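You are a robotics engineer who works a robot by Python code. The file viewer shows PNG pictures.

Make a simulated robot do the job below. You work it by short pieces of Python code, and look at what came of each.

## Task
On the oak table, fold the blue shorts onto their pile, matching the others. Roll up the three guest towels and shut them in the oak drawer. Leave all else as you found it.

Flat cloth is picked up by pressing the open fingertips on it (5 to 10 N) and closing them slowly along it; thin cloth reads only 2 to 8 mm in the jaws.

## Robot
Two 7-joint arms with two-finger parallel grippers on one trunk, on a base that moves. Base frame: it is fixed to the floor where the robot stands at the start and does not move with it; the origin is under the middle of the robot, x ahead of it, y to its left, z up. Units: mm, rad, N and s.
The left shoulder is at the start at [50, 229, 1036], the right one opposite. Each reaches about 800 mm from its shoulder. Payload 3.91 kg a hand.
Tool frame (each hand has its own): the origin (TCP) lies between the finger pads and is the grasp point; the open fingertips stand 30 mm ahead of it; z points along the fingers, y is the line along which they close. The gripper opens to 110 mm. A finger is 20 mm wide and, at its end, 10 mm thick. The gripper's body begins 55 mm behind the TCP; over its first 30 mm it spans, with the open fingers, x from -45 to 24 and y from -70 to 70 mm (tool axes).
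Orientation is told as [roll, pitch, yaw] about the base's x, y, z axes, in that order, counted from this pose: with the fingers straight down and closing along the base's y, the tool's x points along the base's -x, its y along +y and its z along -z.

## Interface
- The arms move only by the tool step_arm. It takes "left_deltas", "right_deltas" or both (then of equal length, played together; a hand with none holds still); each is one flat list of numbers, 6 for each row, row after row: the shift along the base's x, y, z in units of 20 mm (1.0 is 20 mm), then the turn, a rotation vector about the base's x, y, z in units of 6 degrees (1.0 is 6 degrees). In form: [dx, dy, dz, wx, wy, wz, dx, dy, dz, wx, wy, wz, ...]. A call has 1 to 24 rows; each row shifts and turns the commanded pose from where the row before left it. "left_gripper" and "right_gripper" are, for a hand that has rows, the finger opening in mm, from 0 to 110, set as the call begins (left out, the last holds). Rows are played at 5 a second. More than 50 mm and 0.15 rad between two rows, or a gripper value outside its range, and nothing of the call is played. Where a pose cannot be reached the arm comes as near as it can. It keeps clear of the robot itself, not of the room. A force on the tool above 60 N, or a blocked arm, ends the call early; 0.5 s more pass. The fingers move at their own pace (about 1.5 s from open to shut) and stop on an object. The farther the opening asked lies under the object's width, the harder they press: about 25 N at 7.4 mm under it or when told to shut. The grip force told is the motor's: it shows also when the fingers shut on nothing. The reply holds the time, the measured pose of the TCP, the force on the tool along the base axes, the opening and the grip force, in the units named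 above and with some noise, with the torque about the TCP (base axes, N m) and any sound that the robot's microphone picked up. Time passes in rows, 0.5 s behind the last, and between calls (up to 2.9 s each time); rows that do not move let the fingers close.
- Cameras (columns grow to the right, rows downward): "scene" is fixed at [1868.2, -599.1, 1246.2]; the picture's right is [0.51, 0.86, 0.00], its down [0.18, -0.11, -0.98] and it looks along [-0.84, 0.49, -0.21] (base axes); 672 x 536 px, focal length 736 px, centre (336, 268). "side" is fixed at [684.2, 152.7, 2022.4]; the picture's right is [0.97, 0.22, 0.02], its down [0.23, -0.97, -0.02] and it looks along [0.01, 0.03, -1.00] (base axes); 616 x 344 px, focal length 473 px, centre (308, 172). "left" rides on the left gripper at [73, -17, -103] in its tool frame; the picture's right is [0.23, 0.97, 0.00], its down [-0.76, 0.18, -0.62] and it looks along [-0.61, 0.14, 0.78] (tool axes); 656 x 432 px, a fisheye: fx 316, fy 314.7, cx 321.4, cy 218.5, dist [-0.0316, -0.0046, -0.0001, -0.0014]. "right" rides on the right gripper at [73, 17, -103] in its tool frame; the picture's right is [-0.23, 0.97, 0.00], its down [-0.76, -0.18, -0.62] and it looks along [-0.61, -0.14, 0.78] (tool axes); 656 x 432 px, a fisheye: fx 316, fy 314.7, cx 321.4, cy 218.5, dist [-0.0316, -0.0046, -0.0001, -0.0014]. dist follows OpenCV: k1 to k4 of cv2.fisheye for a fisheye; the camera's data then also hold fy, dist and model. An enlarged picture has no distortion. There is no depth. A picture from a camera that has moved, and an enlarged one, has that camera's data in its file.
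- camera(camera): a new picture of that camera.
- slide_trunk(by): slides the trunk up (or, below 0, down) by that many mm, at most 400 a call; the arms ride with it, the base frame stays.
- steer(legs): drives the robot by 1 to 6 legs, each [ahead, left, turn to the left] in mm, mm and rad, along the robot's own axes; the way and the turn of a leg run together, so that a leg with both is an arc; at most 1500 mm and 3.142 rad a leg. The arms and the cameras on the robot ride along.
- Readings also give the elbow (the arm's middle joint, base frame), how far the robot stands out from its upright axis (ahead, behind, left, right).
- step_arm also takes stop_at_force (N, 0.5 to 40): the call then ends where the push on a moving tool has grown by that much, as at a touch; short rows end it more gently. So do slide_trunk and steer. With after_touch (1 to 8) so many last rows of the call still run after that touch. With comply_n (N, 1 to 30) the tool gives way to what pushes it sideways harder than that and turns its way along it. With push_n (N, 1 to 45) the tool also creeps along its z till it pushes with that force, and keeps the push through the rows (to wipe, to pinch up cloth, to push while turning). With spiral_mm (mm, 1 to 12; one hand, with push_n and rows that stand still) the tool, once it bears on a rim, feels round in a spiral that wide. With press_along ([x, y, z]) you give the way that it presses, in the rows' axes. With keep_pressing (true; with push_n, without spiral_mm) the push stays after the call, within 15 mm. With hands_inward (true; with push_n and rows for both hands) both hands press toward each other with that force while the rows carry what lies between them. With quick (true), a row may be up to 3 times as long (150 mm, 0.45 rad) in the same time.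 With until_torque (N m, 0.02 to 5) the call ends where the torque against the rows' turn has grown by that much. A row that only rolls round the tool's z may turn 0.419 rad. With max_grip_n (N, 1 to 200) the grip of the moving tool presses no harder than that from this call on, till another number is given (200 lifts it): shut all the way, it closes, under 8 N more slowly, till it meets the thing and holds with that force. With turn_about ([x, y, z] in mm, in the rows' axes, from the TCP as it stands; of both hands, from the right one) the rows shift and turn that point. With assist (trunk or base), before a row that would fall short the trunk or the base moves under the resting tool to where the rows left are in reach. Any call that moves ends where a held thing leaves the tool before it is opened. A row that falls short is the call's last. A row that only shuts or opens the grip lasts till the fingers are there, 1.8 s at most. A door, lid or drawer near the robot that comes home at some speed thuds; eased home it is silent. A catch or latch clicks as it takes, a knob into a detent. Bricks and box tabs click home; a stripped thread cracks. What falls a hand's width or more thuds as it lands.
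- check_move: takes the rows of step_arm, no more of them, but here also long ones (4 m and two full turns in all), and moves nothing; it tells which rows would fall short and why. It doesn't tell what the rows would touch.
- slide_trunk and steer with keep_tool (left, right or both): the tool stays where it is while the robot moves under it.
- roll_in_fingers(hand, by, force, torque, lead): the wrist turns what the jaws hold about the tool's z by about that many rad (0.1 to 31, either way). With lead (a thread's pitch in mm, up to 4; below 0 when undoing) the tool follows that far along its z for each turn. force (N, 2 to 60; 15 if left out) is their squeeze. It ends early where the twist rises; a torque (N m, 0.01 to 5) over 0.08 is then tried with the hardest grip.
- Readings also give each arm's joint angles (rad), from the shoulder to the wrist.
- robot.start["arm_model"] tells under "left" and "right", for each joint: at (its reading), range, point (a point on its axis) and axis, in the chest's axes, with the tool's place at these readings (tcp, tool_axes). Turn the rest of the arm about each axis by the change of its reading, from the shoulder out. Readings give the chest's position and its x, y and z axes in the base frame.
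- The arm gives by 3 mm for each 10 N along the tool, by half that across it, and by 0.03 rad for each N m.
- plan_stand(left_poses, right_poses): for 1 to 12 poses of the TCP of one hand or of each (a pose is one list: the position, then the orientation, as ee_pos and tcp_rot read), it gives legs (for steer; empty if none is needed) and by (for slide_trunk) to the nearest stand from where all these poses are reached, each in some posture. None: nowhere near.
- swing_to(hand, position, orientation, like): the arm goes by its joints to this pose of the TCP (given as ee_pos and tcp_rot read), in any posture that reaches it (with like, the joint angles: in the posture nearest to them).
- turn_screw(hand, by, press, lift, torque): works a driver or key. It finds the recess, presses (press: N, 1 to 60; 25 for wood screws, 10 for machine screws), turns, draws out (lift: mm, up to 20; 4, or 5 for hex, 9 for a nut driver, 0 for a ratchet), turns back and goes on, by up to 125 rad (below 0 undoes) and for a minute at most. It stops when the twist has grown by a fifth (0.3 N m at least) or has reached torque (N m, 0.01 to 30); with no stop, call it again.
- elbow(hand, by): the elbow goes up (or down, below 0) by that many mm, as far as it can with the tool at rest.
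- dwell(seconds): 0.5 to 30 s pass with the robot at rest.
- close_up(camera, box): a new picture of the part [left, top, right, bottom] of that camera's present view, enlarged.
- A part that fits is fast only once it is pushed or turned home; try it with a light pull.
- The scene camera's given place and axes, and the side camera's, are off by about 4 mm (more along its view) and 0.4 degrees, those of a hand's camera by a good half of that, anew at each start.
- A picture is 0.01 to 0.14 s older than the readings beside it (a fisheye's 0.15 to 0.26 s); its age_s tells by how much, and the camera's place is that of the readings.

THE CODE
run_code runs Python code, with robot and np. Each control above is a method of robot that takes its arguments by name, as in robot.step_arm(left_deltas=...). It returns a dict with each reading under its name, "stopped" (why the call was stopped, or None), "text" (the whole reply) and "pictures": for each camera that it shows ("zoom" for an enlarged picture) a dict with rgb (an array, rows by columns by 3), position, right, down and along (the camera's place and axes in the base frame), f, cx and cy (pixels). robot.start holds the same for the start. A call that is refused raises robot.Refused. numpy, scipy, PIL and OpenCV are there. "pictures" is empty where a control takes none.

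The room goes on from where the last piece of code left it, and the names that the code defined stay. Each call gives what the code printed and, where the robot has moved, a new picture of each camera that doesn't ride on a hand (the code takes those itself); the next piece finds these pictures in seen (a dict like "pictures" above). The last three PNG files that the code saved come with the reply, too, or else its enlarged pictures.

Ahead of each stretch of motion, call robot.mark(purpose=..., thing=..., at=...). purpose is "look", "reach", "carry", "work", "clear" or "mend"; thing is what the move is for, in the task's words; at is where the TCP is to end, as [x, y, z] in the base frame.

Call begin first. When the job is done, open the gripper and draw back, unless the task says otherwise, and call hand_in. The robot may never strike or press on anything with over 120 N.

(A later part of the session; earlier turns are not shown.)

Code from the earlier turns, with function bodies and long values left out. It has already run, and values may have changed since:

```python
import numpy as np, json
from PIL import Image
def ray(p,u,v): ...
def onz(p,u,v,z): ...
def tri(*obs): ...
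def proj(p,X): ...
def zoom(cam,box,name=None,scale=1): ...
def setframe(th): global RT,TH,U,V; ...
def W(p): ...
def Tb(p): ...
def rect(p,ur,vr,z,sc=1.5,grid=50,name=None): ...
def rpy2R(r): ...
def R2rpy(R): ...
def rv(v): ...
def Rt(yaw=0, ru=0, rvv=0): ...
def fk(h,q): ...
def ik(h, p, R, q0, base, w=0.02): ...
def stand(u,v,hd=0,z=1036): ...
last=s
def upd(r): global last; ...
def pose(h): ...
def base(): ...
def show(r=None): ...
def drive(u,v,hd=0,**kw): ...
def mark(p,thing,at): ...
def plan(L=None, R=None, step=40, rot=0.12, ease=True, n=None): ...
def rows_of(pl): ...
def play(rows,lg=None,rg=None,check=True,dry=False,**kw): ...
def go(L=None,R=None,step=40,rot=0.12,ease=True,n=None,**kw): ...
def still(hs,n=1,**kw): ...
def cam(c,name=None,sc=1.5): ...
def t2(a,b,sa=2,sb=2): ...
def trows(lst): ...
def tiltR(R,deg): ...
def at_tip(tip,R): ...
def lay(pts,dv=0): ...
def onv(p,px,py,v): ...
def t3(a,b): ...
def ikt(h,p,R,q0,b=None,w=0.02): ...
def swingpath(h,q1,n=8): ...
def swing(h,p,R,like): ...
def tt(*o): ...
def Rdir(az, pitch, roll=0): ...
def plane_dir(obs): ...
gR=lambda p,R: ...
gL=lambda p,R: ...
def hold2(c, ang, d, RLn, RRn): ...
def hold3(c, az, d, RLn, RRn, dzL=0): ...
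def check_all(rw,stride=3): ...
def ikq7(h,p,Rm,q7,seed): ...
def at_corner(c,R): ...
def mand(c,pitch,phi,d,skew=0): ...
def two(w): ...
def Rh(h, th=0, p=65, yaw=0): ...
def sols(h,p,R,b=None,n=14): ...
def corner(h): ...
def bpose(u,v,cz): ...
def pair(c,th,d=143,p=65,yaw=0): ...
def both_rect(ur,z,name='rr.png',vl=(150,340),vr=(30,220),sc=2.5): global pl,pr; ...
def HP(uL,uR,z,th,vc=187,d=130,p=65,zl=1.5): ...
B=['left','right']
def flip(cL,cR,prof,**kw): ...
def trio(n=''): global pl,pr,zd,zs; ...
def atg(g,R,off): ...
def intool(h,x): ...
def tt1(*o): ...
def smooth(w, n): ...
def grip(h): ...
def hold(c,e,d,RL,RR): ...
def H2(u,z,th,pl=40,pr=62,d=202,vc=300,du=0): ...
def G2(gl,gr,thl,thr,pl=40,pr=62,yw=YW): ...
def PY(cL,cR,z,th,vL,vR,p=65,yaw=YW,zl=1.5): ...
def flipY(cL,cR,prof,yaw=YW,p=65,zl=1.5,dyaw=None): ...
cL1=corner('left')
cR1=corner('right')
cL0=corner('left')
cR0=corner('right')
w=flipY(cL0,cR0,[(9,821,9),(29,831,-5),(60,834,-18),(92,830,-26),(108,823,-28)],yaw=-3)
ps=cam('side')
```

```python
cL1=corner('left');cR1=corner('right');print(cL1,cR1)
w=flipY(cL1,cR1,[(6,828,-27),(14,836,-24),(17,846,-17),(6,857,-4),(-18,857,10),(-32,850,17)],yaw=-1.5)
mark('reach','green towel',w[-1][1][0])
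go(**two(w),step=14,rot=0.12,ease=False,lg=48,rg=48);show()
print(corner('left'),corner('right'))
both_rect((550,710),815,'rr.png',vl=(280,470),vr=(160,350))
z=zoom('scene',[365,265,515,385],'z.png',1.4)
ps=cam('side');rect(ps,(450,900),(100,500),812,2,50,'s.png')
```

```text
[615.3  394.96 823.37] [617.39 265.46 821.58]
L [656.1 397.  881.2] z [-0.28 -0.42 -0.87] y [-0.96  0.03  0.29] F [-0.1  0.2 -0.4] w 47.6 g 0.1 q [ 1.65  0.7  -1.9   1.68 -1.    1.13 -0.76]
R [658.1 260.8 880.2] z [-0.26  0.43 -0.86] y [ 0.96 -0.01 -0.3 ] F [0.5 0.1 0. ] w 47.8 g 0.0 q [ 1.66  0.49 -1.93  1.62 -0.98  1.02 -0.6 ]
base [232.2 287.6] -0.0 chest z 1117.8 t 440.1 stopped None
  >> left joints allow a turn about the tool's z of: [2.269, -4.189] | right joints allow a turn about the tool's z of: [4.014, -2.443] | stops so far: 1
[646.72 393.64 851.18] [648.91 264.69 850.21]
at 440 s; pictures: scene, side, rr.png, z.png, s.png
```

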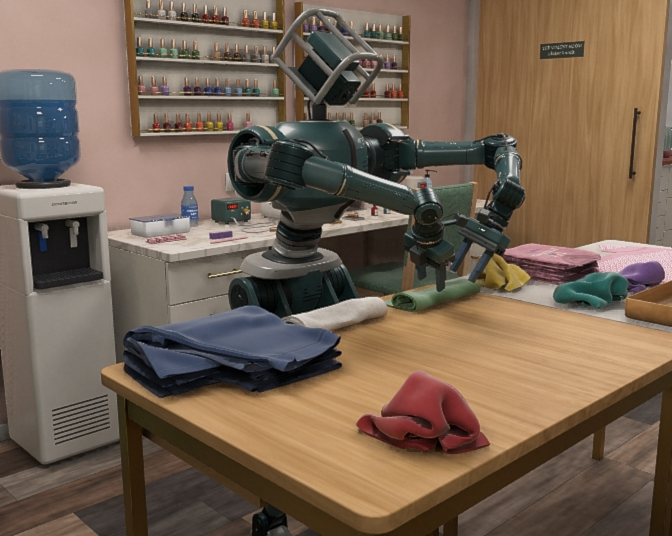

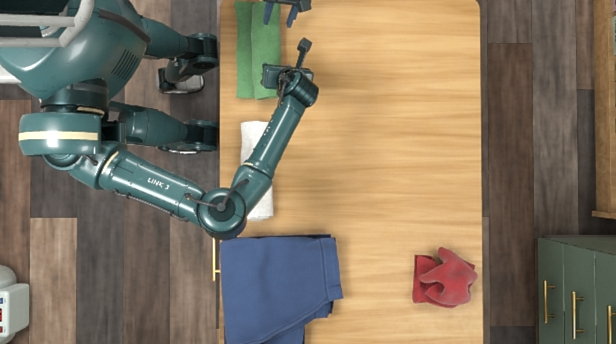

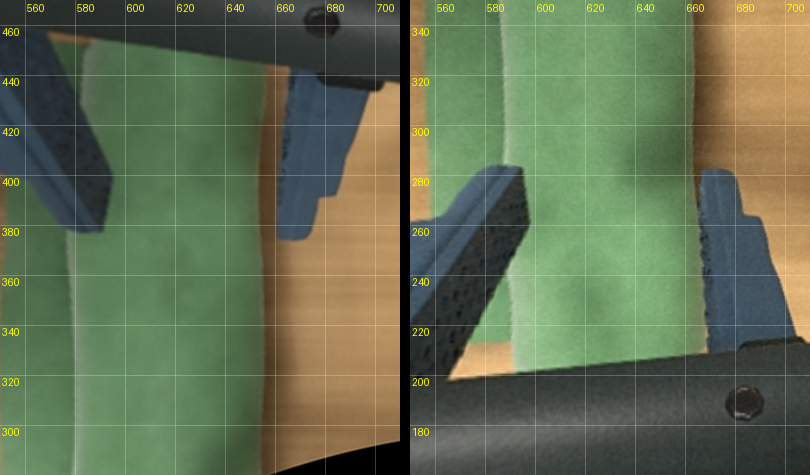

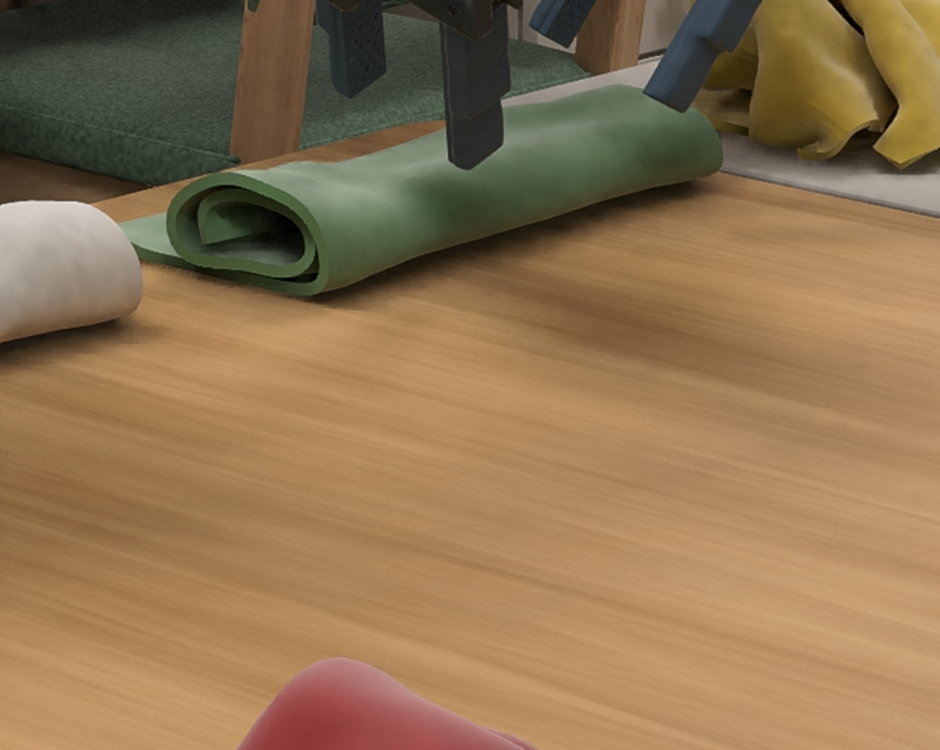

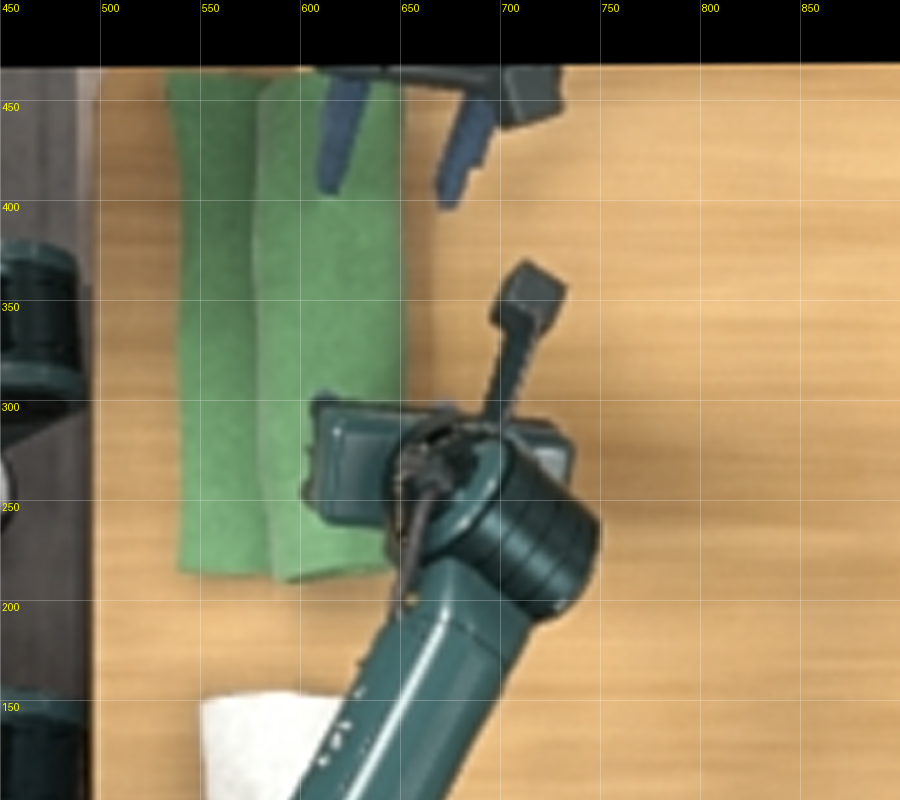

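```python
w=[PY(640,650,812,16,394,265,yaw=0)]
mark('reach','green towel',w[0][1][0])
go(**two(w),step=10,stop_at_force=5);show()
still(B,2,push_n=3.5,press_along=[0,0,-1])
print(corner('left').round(1),corner('right').round(1))
still(B,4,lg=0,rg=0,push_n=3.5,press_along=[0,0,-1]);show()
print(corner('left').round(1),corner('right').round(1))
both_rect((550,710),815,'rr.png',vl=(280,470),vr=(160,350))
z=zoom('scene',[365,265,515,385],'z.png',1.4)
print([l for l in last['text'].split('\n') if 'stands out' in l or 'trunk travel' in l])
```

```text
L [649.  398.6 843.8] z [-0.25 -0.42 -0.87] y [-0.96 -0.    0.27] F [ 0.5 -0.1  1. ] w 47.4 g 0.0 q [ 1.57  0.71 -1.92  1.71 -1.09  1.04 -0.73]
R [658.6 260.8 842.6] z [-0.24  0.42 -0.88] y [ 0.96 -0.01 -0.27] F [-0.  -0.1  0.7] w 47.8 g 0.5 q [ 1.61  0.46 -1.98  1.6  -1.03  0.94 -0.64]
base [232.2 287.6] -0.0 chest z 1120.6 t 442.0 stopped None
  >> left joints allow a turn about the tool's z of: [2.269, -4.189] | right joints allow a turn about the tool's z of: [4.189, -2.443] | stops so far: 1
[640.4 394.7 812.8] [649.8 264.5 810.3]
L [648.7 398.  842.6] z [-0.25 -0.43 -0.87] y [-0.96 -0.    0.27] F [ 0.8 -0.5  3.6] w 8.5 g 24.3 q [ 1.56  0.71 -1.92  1.7  -1.09  1.03 -0.74]
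R [658.6 261.5 840.8] z [-0.25  0.42 -0.87] y [ 0.96 -0.01 -0.27] F [-1.   0.7  3.9] w 8.3 g 25.8 q [ 1.6   0.46 -1.98  1.59 -1.02  0.94 -0.64]
base [232.2 287.6] -0.0 chest z 1120.6 t 444.4 stopped None
  >> left joints allow a turn about the tool's z of: [2.269, -4.189] | right joints allow a turn about the tool's z of: [4.189, -2.443] | stops so far: 1
[640.1 394.3 812.4] [650.  265.1 810.6]
['trunk travel left (down, up): [-341.0, 162.0]', 'stands out: [530.0, 300.0, 490.0, 420.0]']
at 444 s; pictures: scene, side, rr.png, z.png
```

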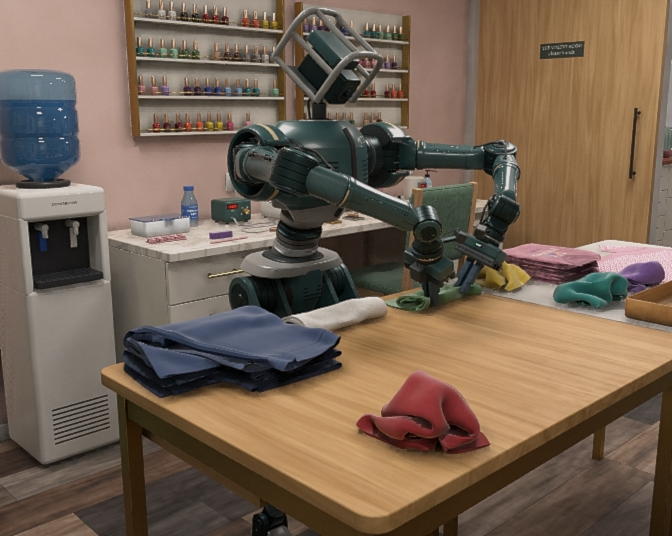

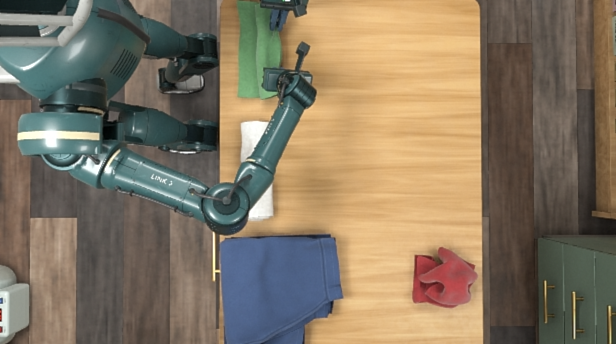

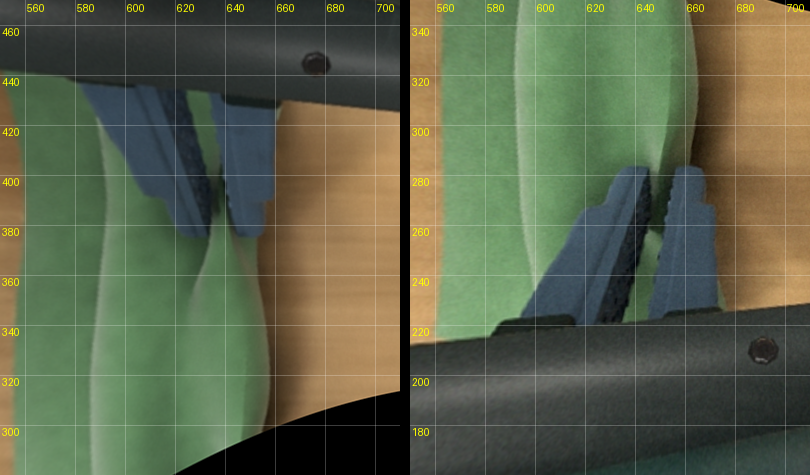

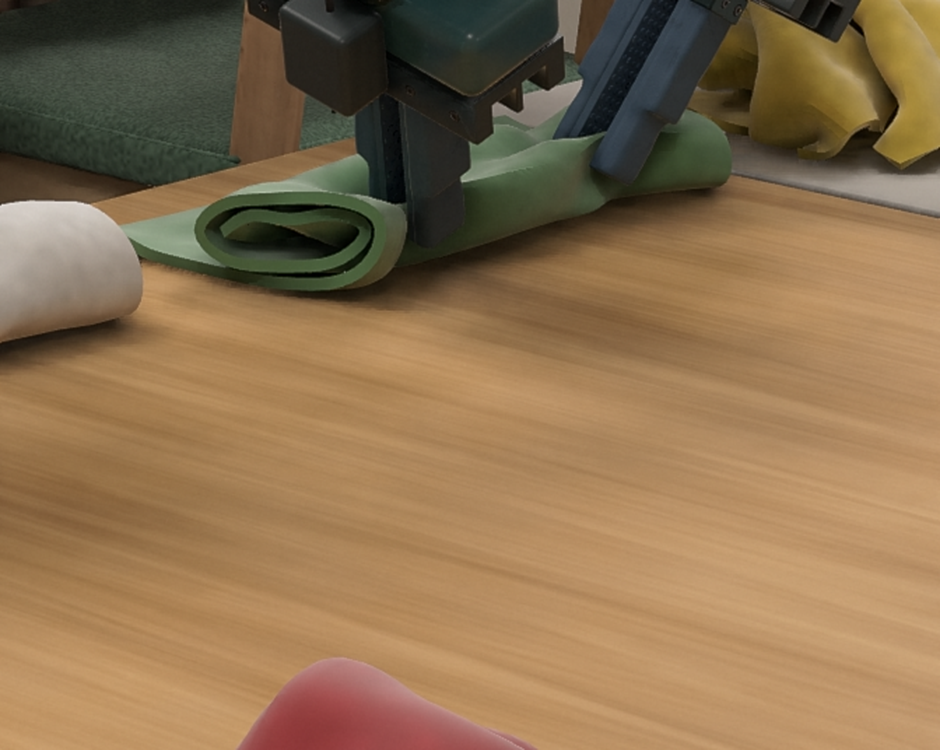

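```python
cL0=corner('left');cR0=corner('right')
w=[PY(cL0[0]+25,cR0[0]+25,816,14,cL0[1]-1,cR0[1]-1,yaw=0),PY(cL0[0]+120,cR0[0]+118,816,10,cL0[1]-17,cR0[1]-17,yaw=0)]
mark('carry','green towel',w[-1][1][0]+[40,-288,0])
go(**two(w),step=25);show()
ps=cam('side');rect(ps,(450,900),(-150,500),812,1.5,50,'s.png')
```

```text
L [765.  381.  847.8] z [-0.16 -0.42 -0.89] y [-0.98 -0.    0.18] F [-0.4 -0.9  0.9] w 8.1 g 23.3 q [ 1.51  0.46 -1.82  1.19 -1.04  1.16 -0.96]
R [773.4 244.5 846. ] z [-0.16  0.42 -0.89] y [ 0.98  0.   -0.18] F [-0.   0.7  0.5] w 7.8 g 25.0 q [ 1.53  0.32 -1.87  1.08 -0.98  1.13 -0.96]
base [232.2 287.6] -0.0 chest z 1120.6 t 446.0 stopped None
  >> left joints allow a turn about the tool's z of: [2.094, -4.363] | right joints allow a turn about the tool's z of: [4.189, -2.094] | stops so far: 1
at 446 s; pictures: scene, side, s.png
```

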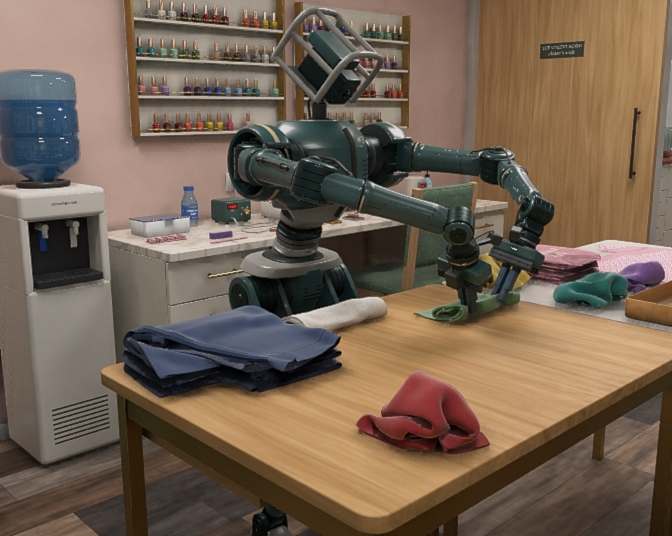

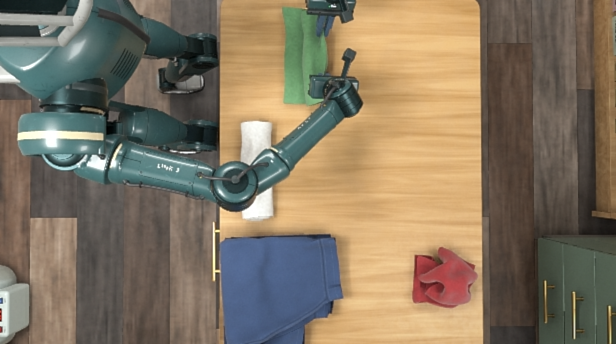

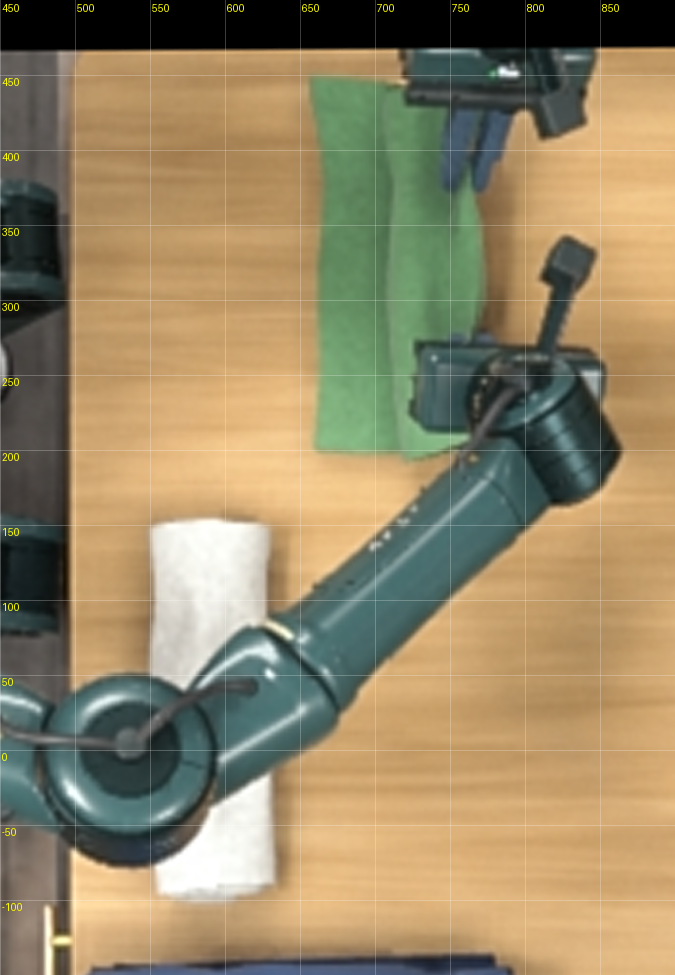

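```python
drive(270,12);show()
print(corner('left').round(1),corner('right').round(1))
both_rect((690,850),815,'rr.png',vl=(0,190),vr=(-130,60))
ps=cam('side');rect(ps,(450,1200),(-400,300),812,1.2,50,'s.png')
z=zoom('scene',[300,290,450,410],'z.png',1.4)
```

```text
L [803.  104.7 847.8] z [-0.16 -0.42 -0.89] y [-0.98 -0.    0.18] F [ 0.1 -1.2  1.7] w 8.1 g 22.8 q [ 1.51  0.46 -1.82  1.19 -1.04  1.16 -0.96]
R [811.1 -32.2 846. ] z [-0.16  0.42 -0.89] y [ 0.98  0.   -0.18] F [0.1 0.8 0.8] w 7.8 g 25.3 q [ 1.53  0.32 -1.87  1.08 -0.98  1.13 -0.96]
base [271.5  14.7] 0.2 chest z 1120.6 t 449.1 stopped None
  >> stops so far: 1
[797.5 101.1 816.9] [805.5 -28.7 815.1]
at 449 s; pictures: scene, side, rr.png, s.png, z.png
```

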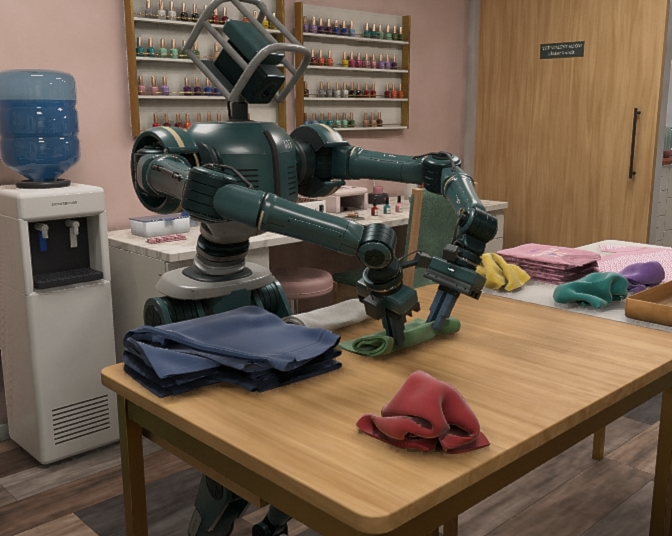

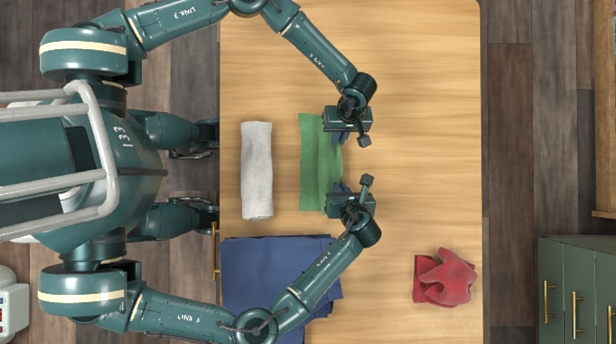

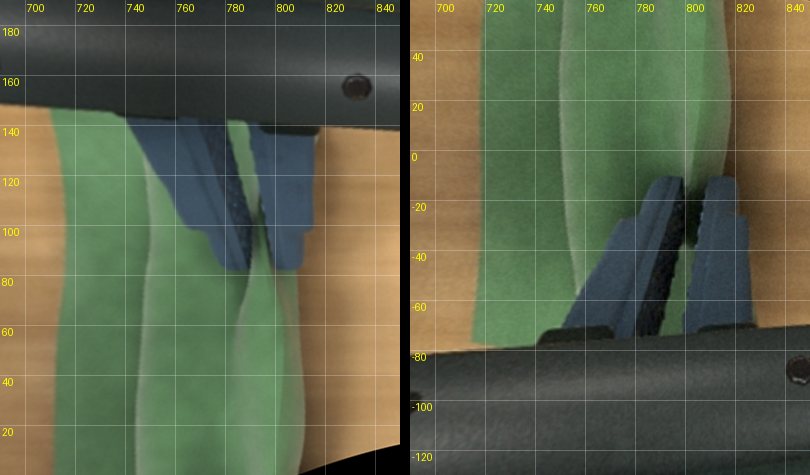

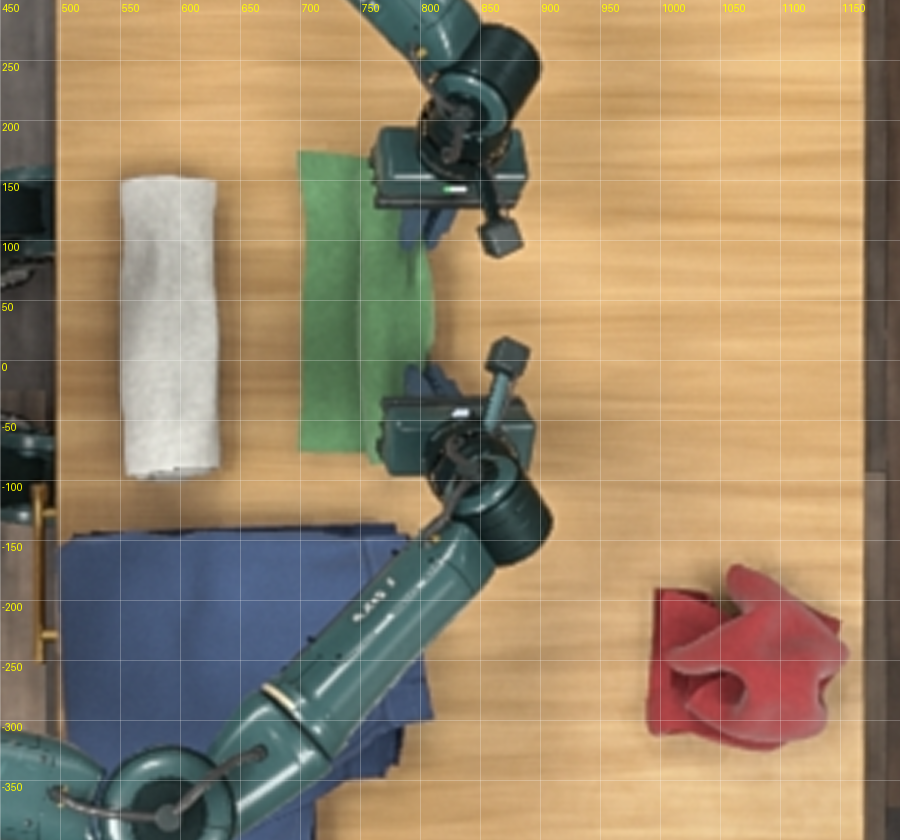

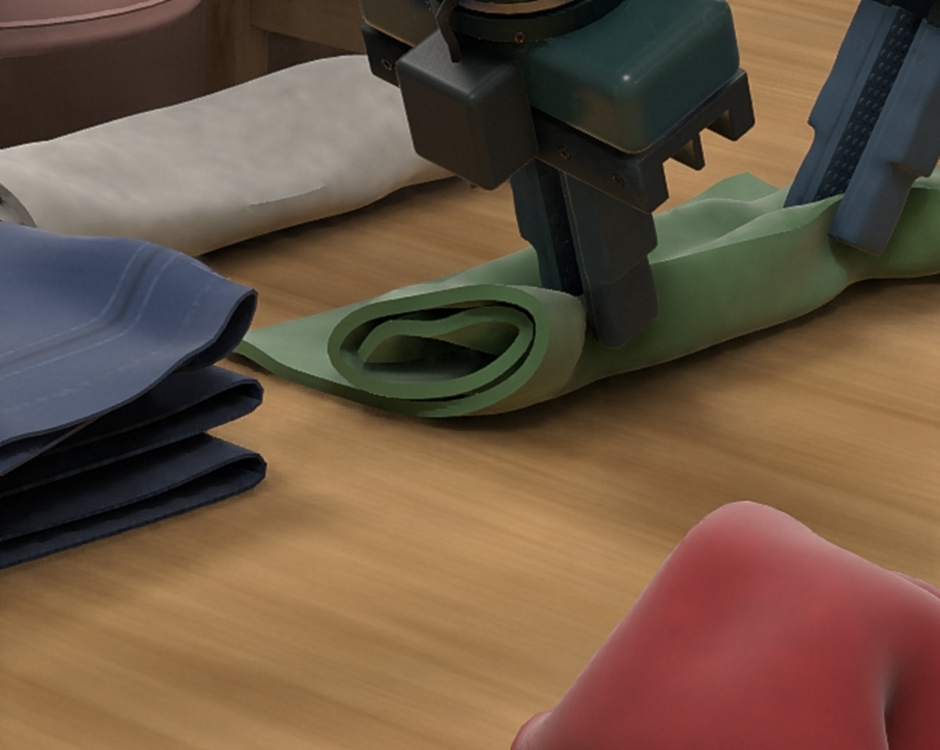

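```python
cL0=corner('left');cR0=corner('right')
prof=[(8,824,6),(27,833,-6),(58,836,-18),(90,832,-25),(106,826,-27)]
w=[PY(cL0[0]-t,cR0[0]-t,z,th,cL0[1]-min(t,50)/50*7,cR0[1]-min(t,50)/50*7,yaw=0) for t,z,th in prof]
mark('work','green towel',w[-1][1][0])
go(**two(w),step=12,rot=0.1);show()
both_rect((620,780),815,'rr.png',vl=(0,190),vr=(-130,60))
ps=cam('side');rect(ps,(500,900),(-170,230),812,2,50,'s.png')
z=zoom('scene',[290,285,440,405],'z.png',1.4)
```

```text
L [677.2  96.9 856.1] z [ 0.41 -0.42 -0.81] y [-0.89 -0.   -0.46] F [ 1.  -0.7  0.9] w 7.4 g 22.1 q [ 1.6   0.8  -2.03  2.22 -2.37  0.77  0.09]
R [685.4 -39.4 854.5] z [ 0.41  0.43 -0.81] y [ 0.89 -0.    0.45] F [2.3 1.4 0.2] w 7.4 g 25.1 q [ 1.66  0.65 -2.09  2.15 -2.38  0.74  0.22]
base [271.6  14.5] 0.2 chest z 1120.3 t 452.0 stopped None
  >> left joints allow a turn about the tool's z of: [3.665, -4.189] | right joints allow a turn about the tool's z of: [4.189, -3.84] | stops so far: 1
at 452 s; pictures: scene, side, rr.png, s.png, z.png
```

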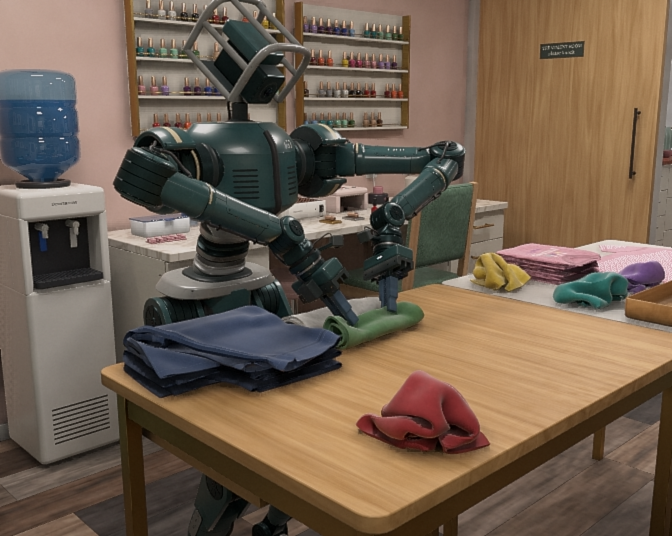

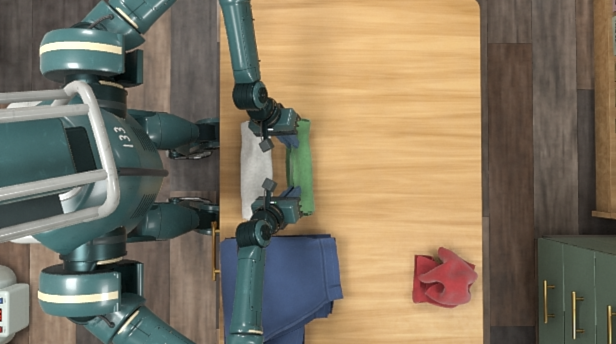

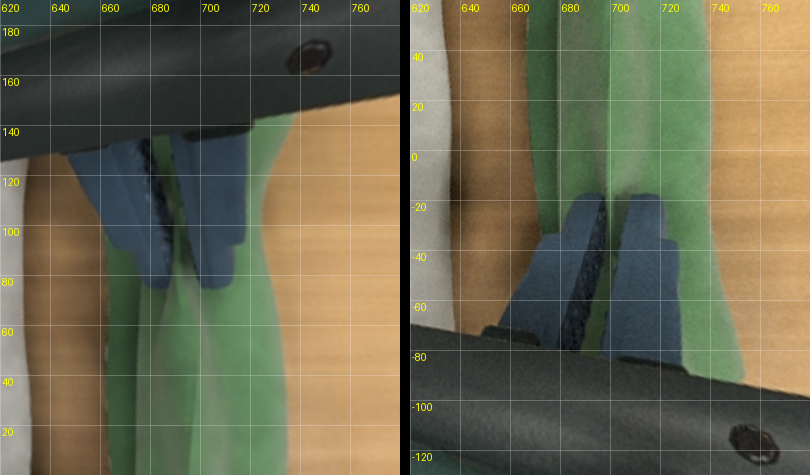

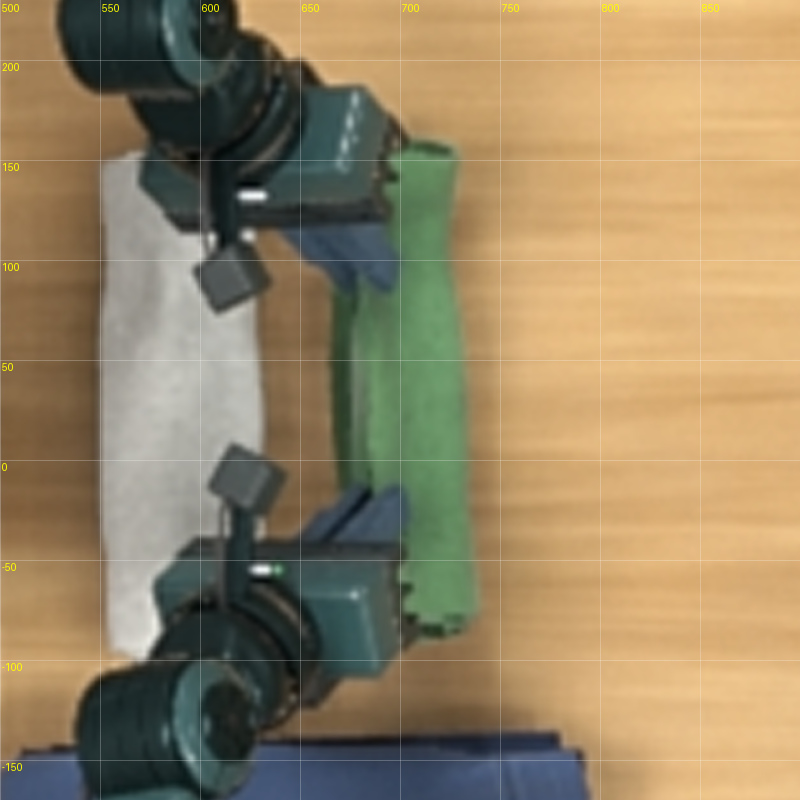

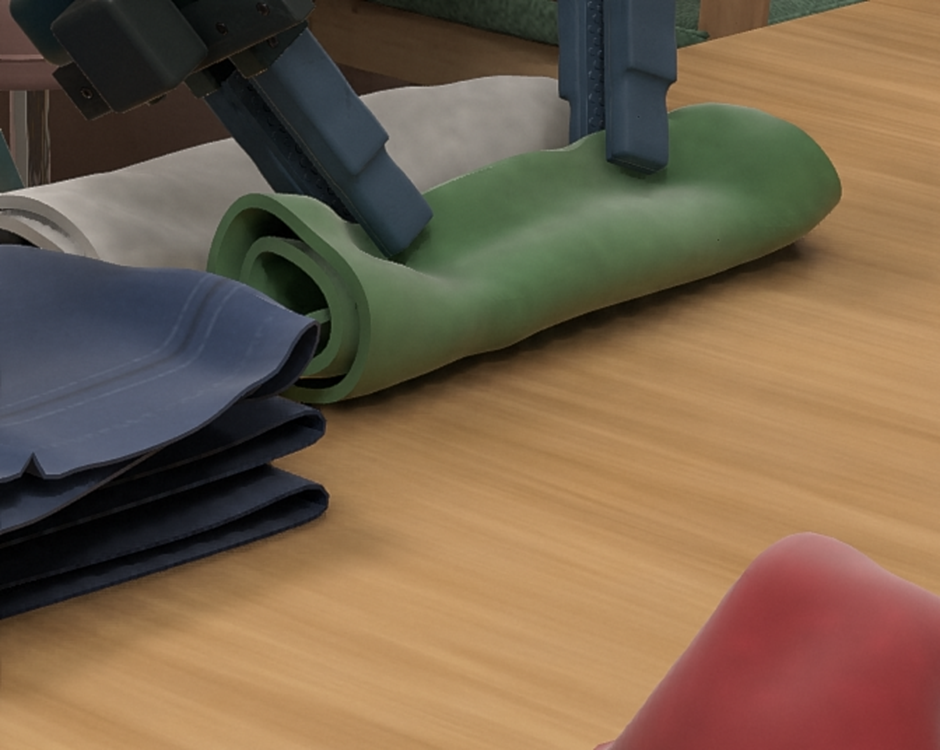

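```python
zs=zoom('side',[400,238,490,318],'z1.png',1.5)
zc=zoom('scene',[345,360,505,470],'z2.png',1.6)
rect(zs,(970,1180),(-345,-150),802,4.5,20,'s.png')
```

```text
at 452 s; pictures: z1.png, z2.png, s.png
```

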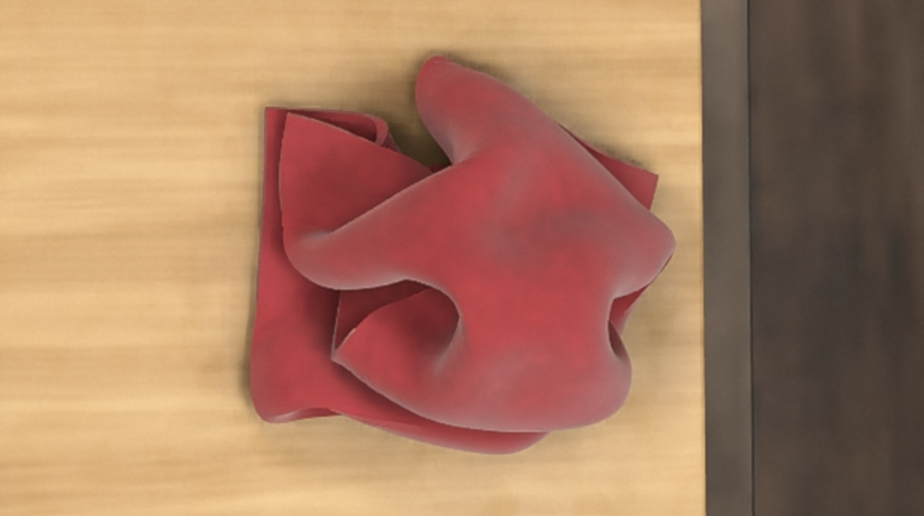

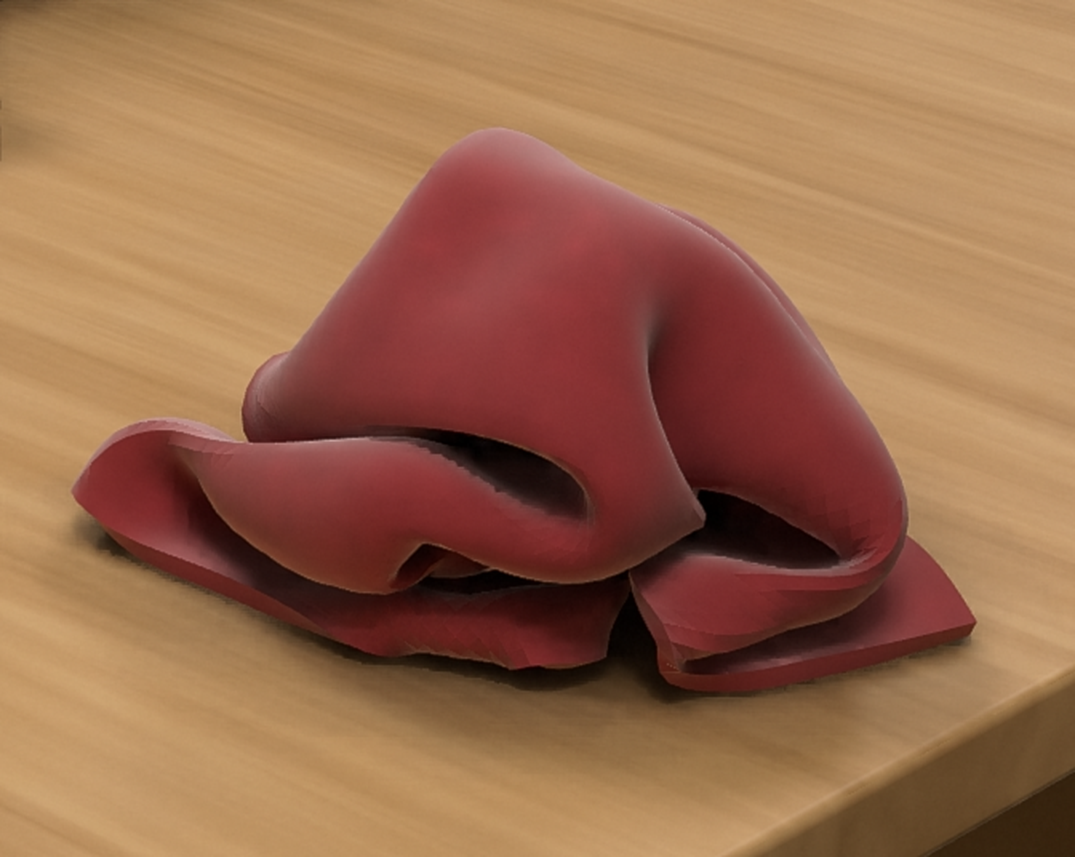

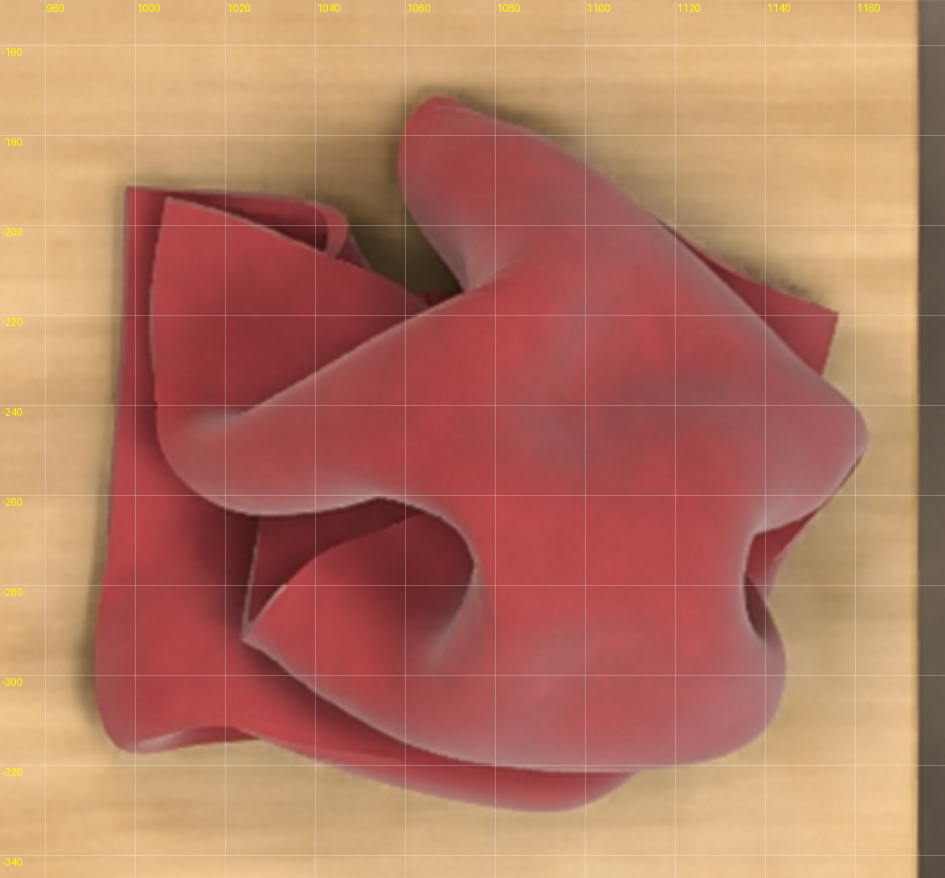

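```python
pr=cam('right','r.png');pl=cam('left','l.png')
for p in (pr,pl): print(proj(p,W([[1003,-197,805],[1070,-250,860]])).round(0))
```

```text
[[563. 260.]
 [606. 285.]]
[[154. -72.]
 [119. -90.]]
at 452 s; pictures: r.png, l.png
```

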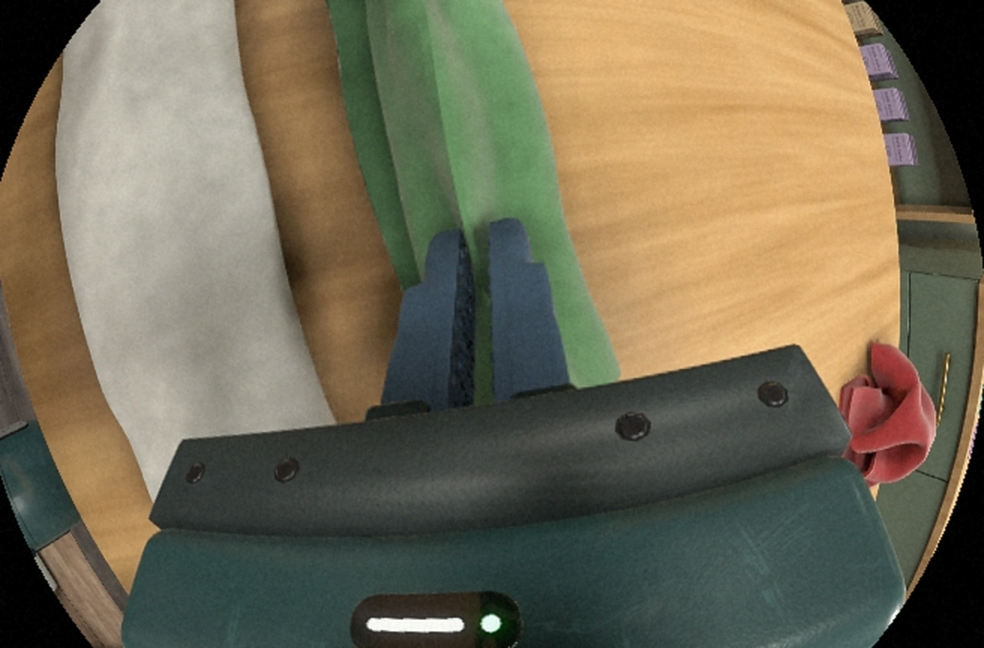

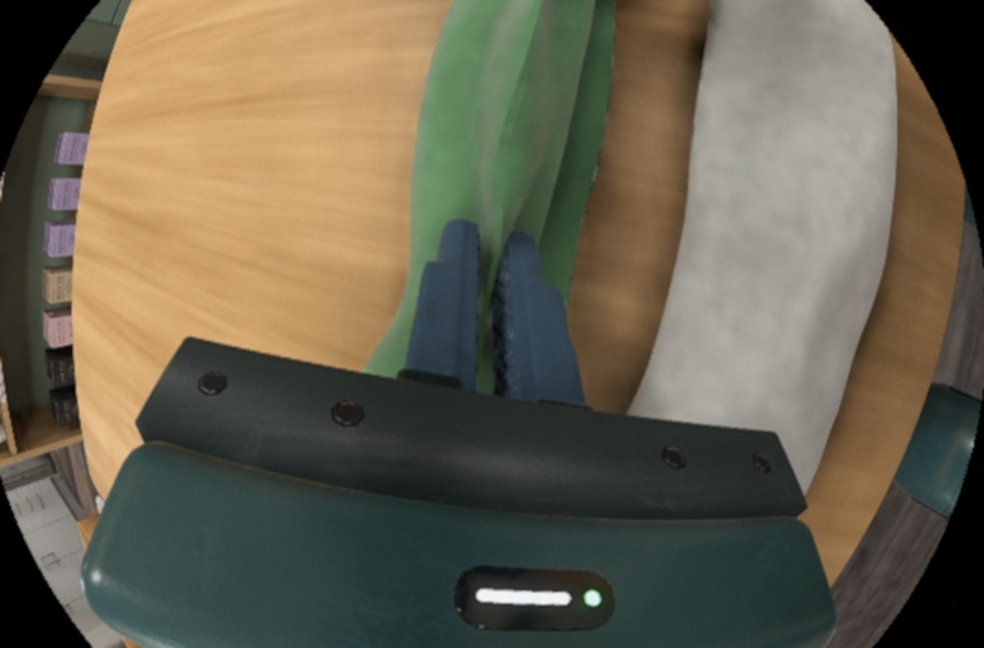

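```python
zr=zoom('right',[545,215,635,330],'z1.png',2)
print(zr['rgb'].shape)
```

```text
(656, 656, 3)
at 452 s; pictures: z1.png
```

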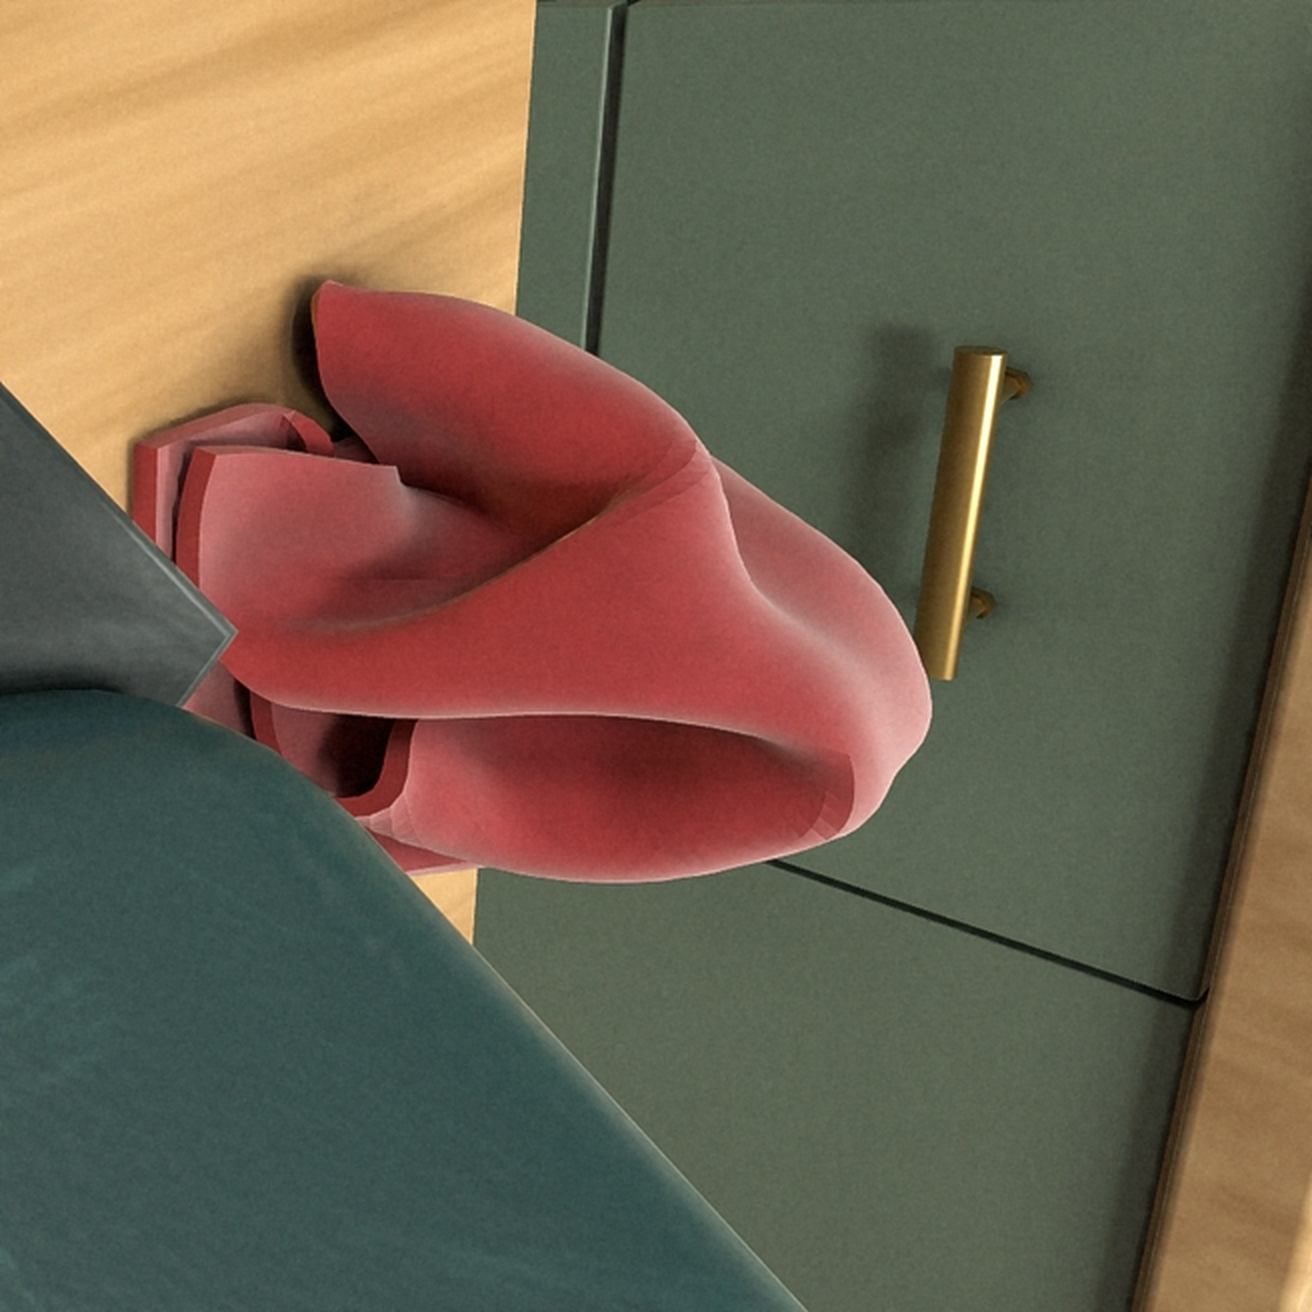

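```python
print('lower corner top',tt((zs,1.5,266,107),(zr,2,157,446)))
print('upper corner top',tt((zs,1.5,288,113),(zr,2,215,452)))
print('lower fold',tt((zs,1.5,380,118),(zr,2,292,410)))
print('upper edge kink',tt((zs,1.5,385,146),(zr,2,398,467)))
print('left lobe tip',tt((zs,1.5,436,56),(zr,2,328,283)))
Image.fromarray(zr['rgb']).rotate(90,expand=True).resize((1100,1100),Image.LANCZOS).save('z2.png')
```

```text
lower corner top (array([ 997., -191.,  807.]), [0.3, 0.3])
upper corner top (array([1004., -193.,  815.]), [0.4, 0.4])
lower fold (array([1041., -195.,  812.]), [0.6, 0.6])
upper edge kink (array([1038., -203.,  831.]), [0.4, 0.4])
left lobe tip (array([1065., -171.,  808.]), [0.5, 0.5])
at 452 s; pictures: z2.png
```

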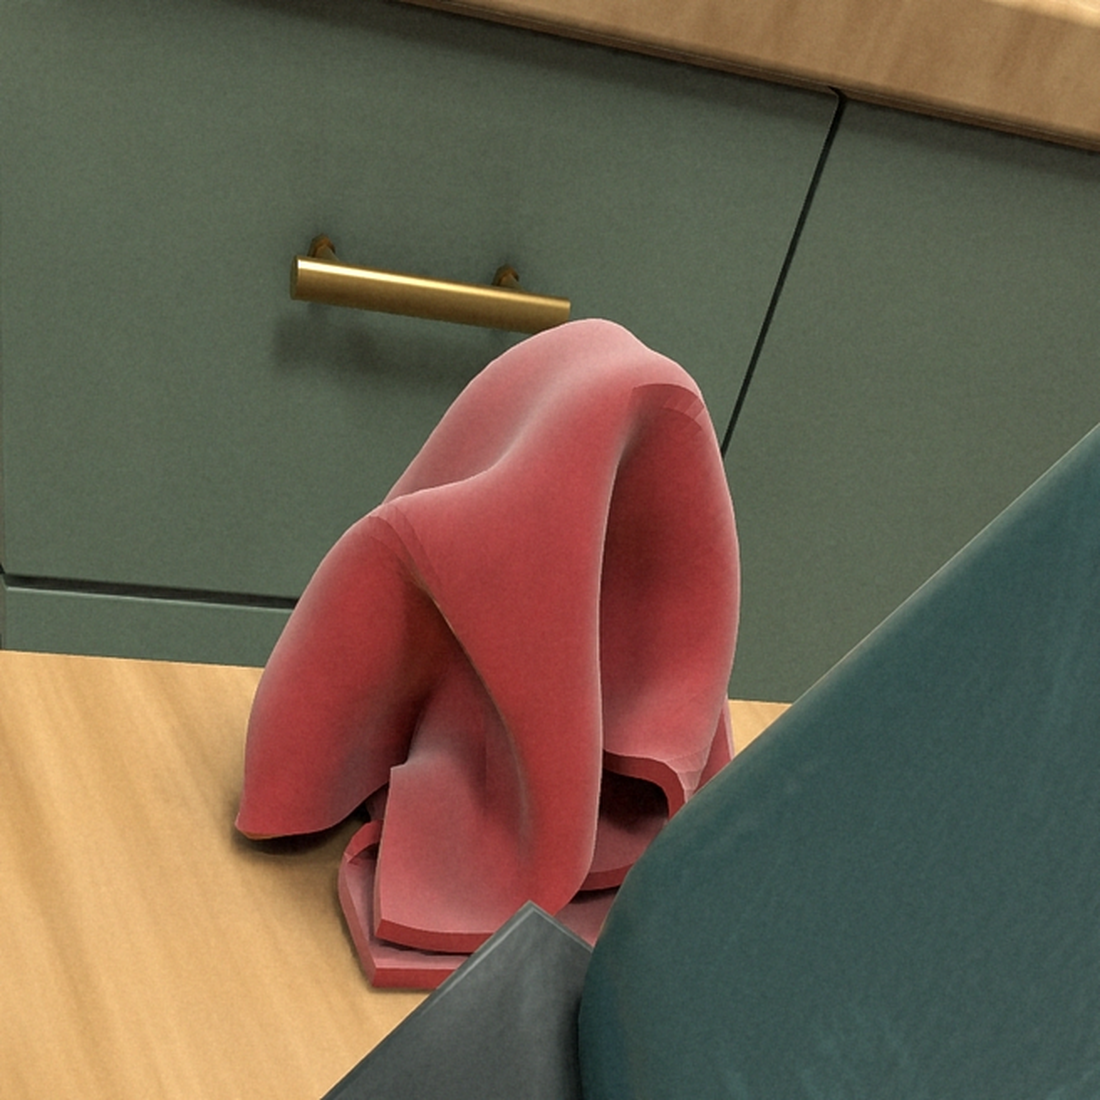

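```python
def Rred(pitch=50,yaw=-12,tilt=-6):
    return RT@rv([0,0,np.radians(yaw)])@rv([np.radians(tilt),0,0])@RT.T@Rdir(0,pitch)
for pch in (60,55,50,45):
    Rg=Rred(pch);g=at_corner([1020,-214,806],Rg)
    print(pch,(RT.T@Rg)[:,1].round(2),(RT.T@Rg)[:,2].round(2),g[0].round(0))
    go(R=[(np.array([720,-50,920]),None),(g[0]-70*(RT.T@Rg)[:,2],Rg),g],dry=True)
```

```text
60 [-0.21 -0.97  0.1 ] [ 0.47 -0.19 -0.86] [1014. -210.  837.]
20 rows: right hand would fall short: row 20 (row 20: the arm is stretched; short by 13.0 mm and 0.0 rad; the last pose is in reach with the trunk moved by -50.0 mm; with assist the robot looks for a place from which the rows are in reach)
55 [-0.21 -0.97  0.1 ] [ 0.54 -0.2  -0.81] [1012. -209.  836.]
20 rows: every row is in reach
50 [-0.21 -0.97  0.1 ] [ 0.61 -0.21 -0.76] [1009. -209.  835.]
20 rows: every row is in reach
45 [-0.21 -0.97  0.1 ] [ 0.68 -0.22 -0.7 ] [1007. -208.  834.]
20 rows: every row is in reach
at 452 s; pictures: scene, side
```

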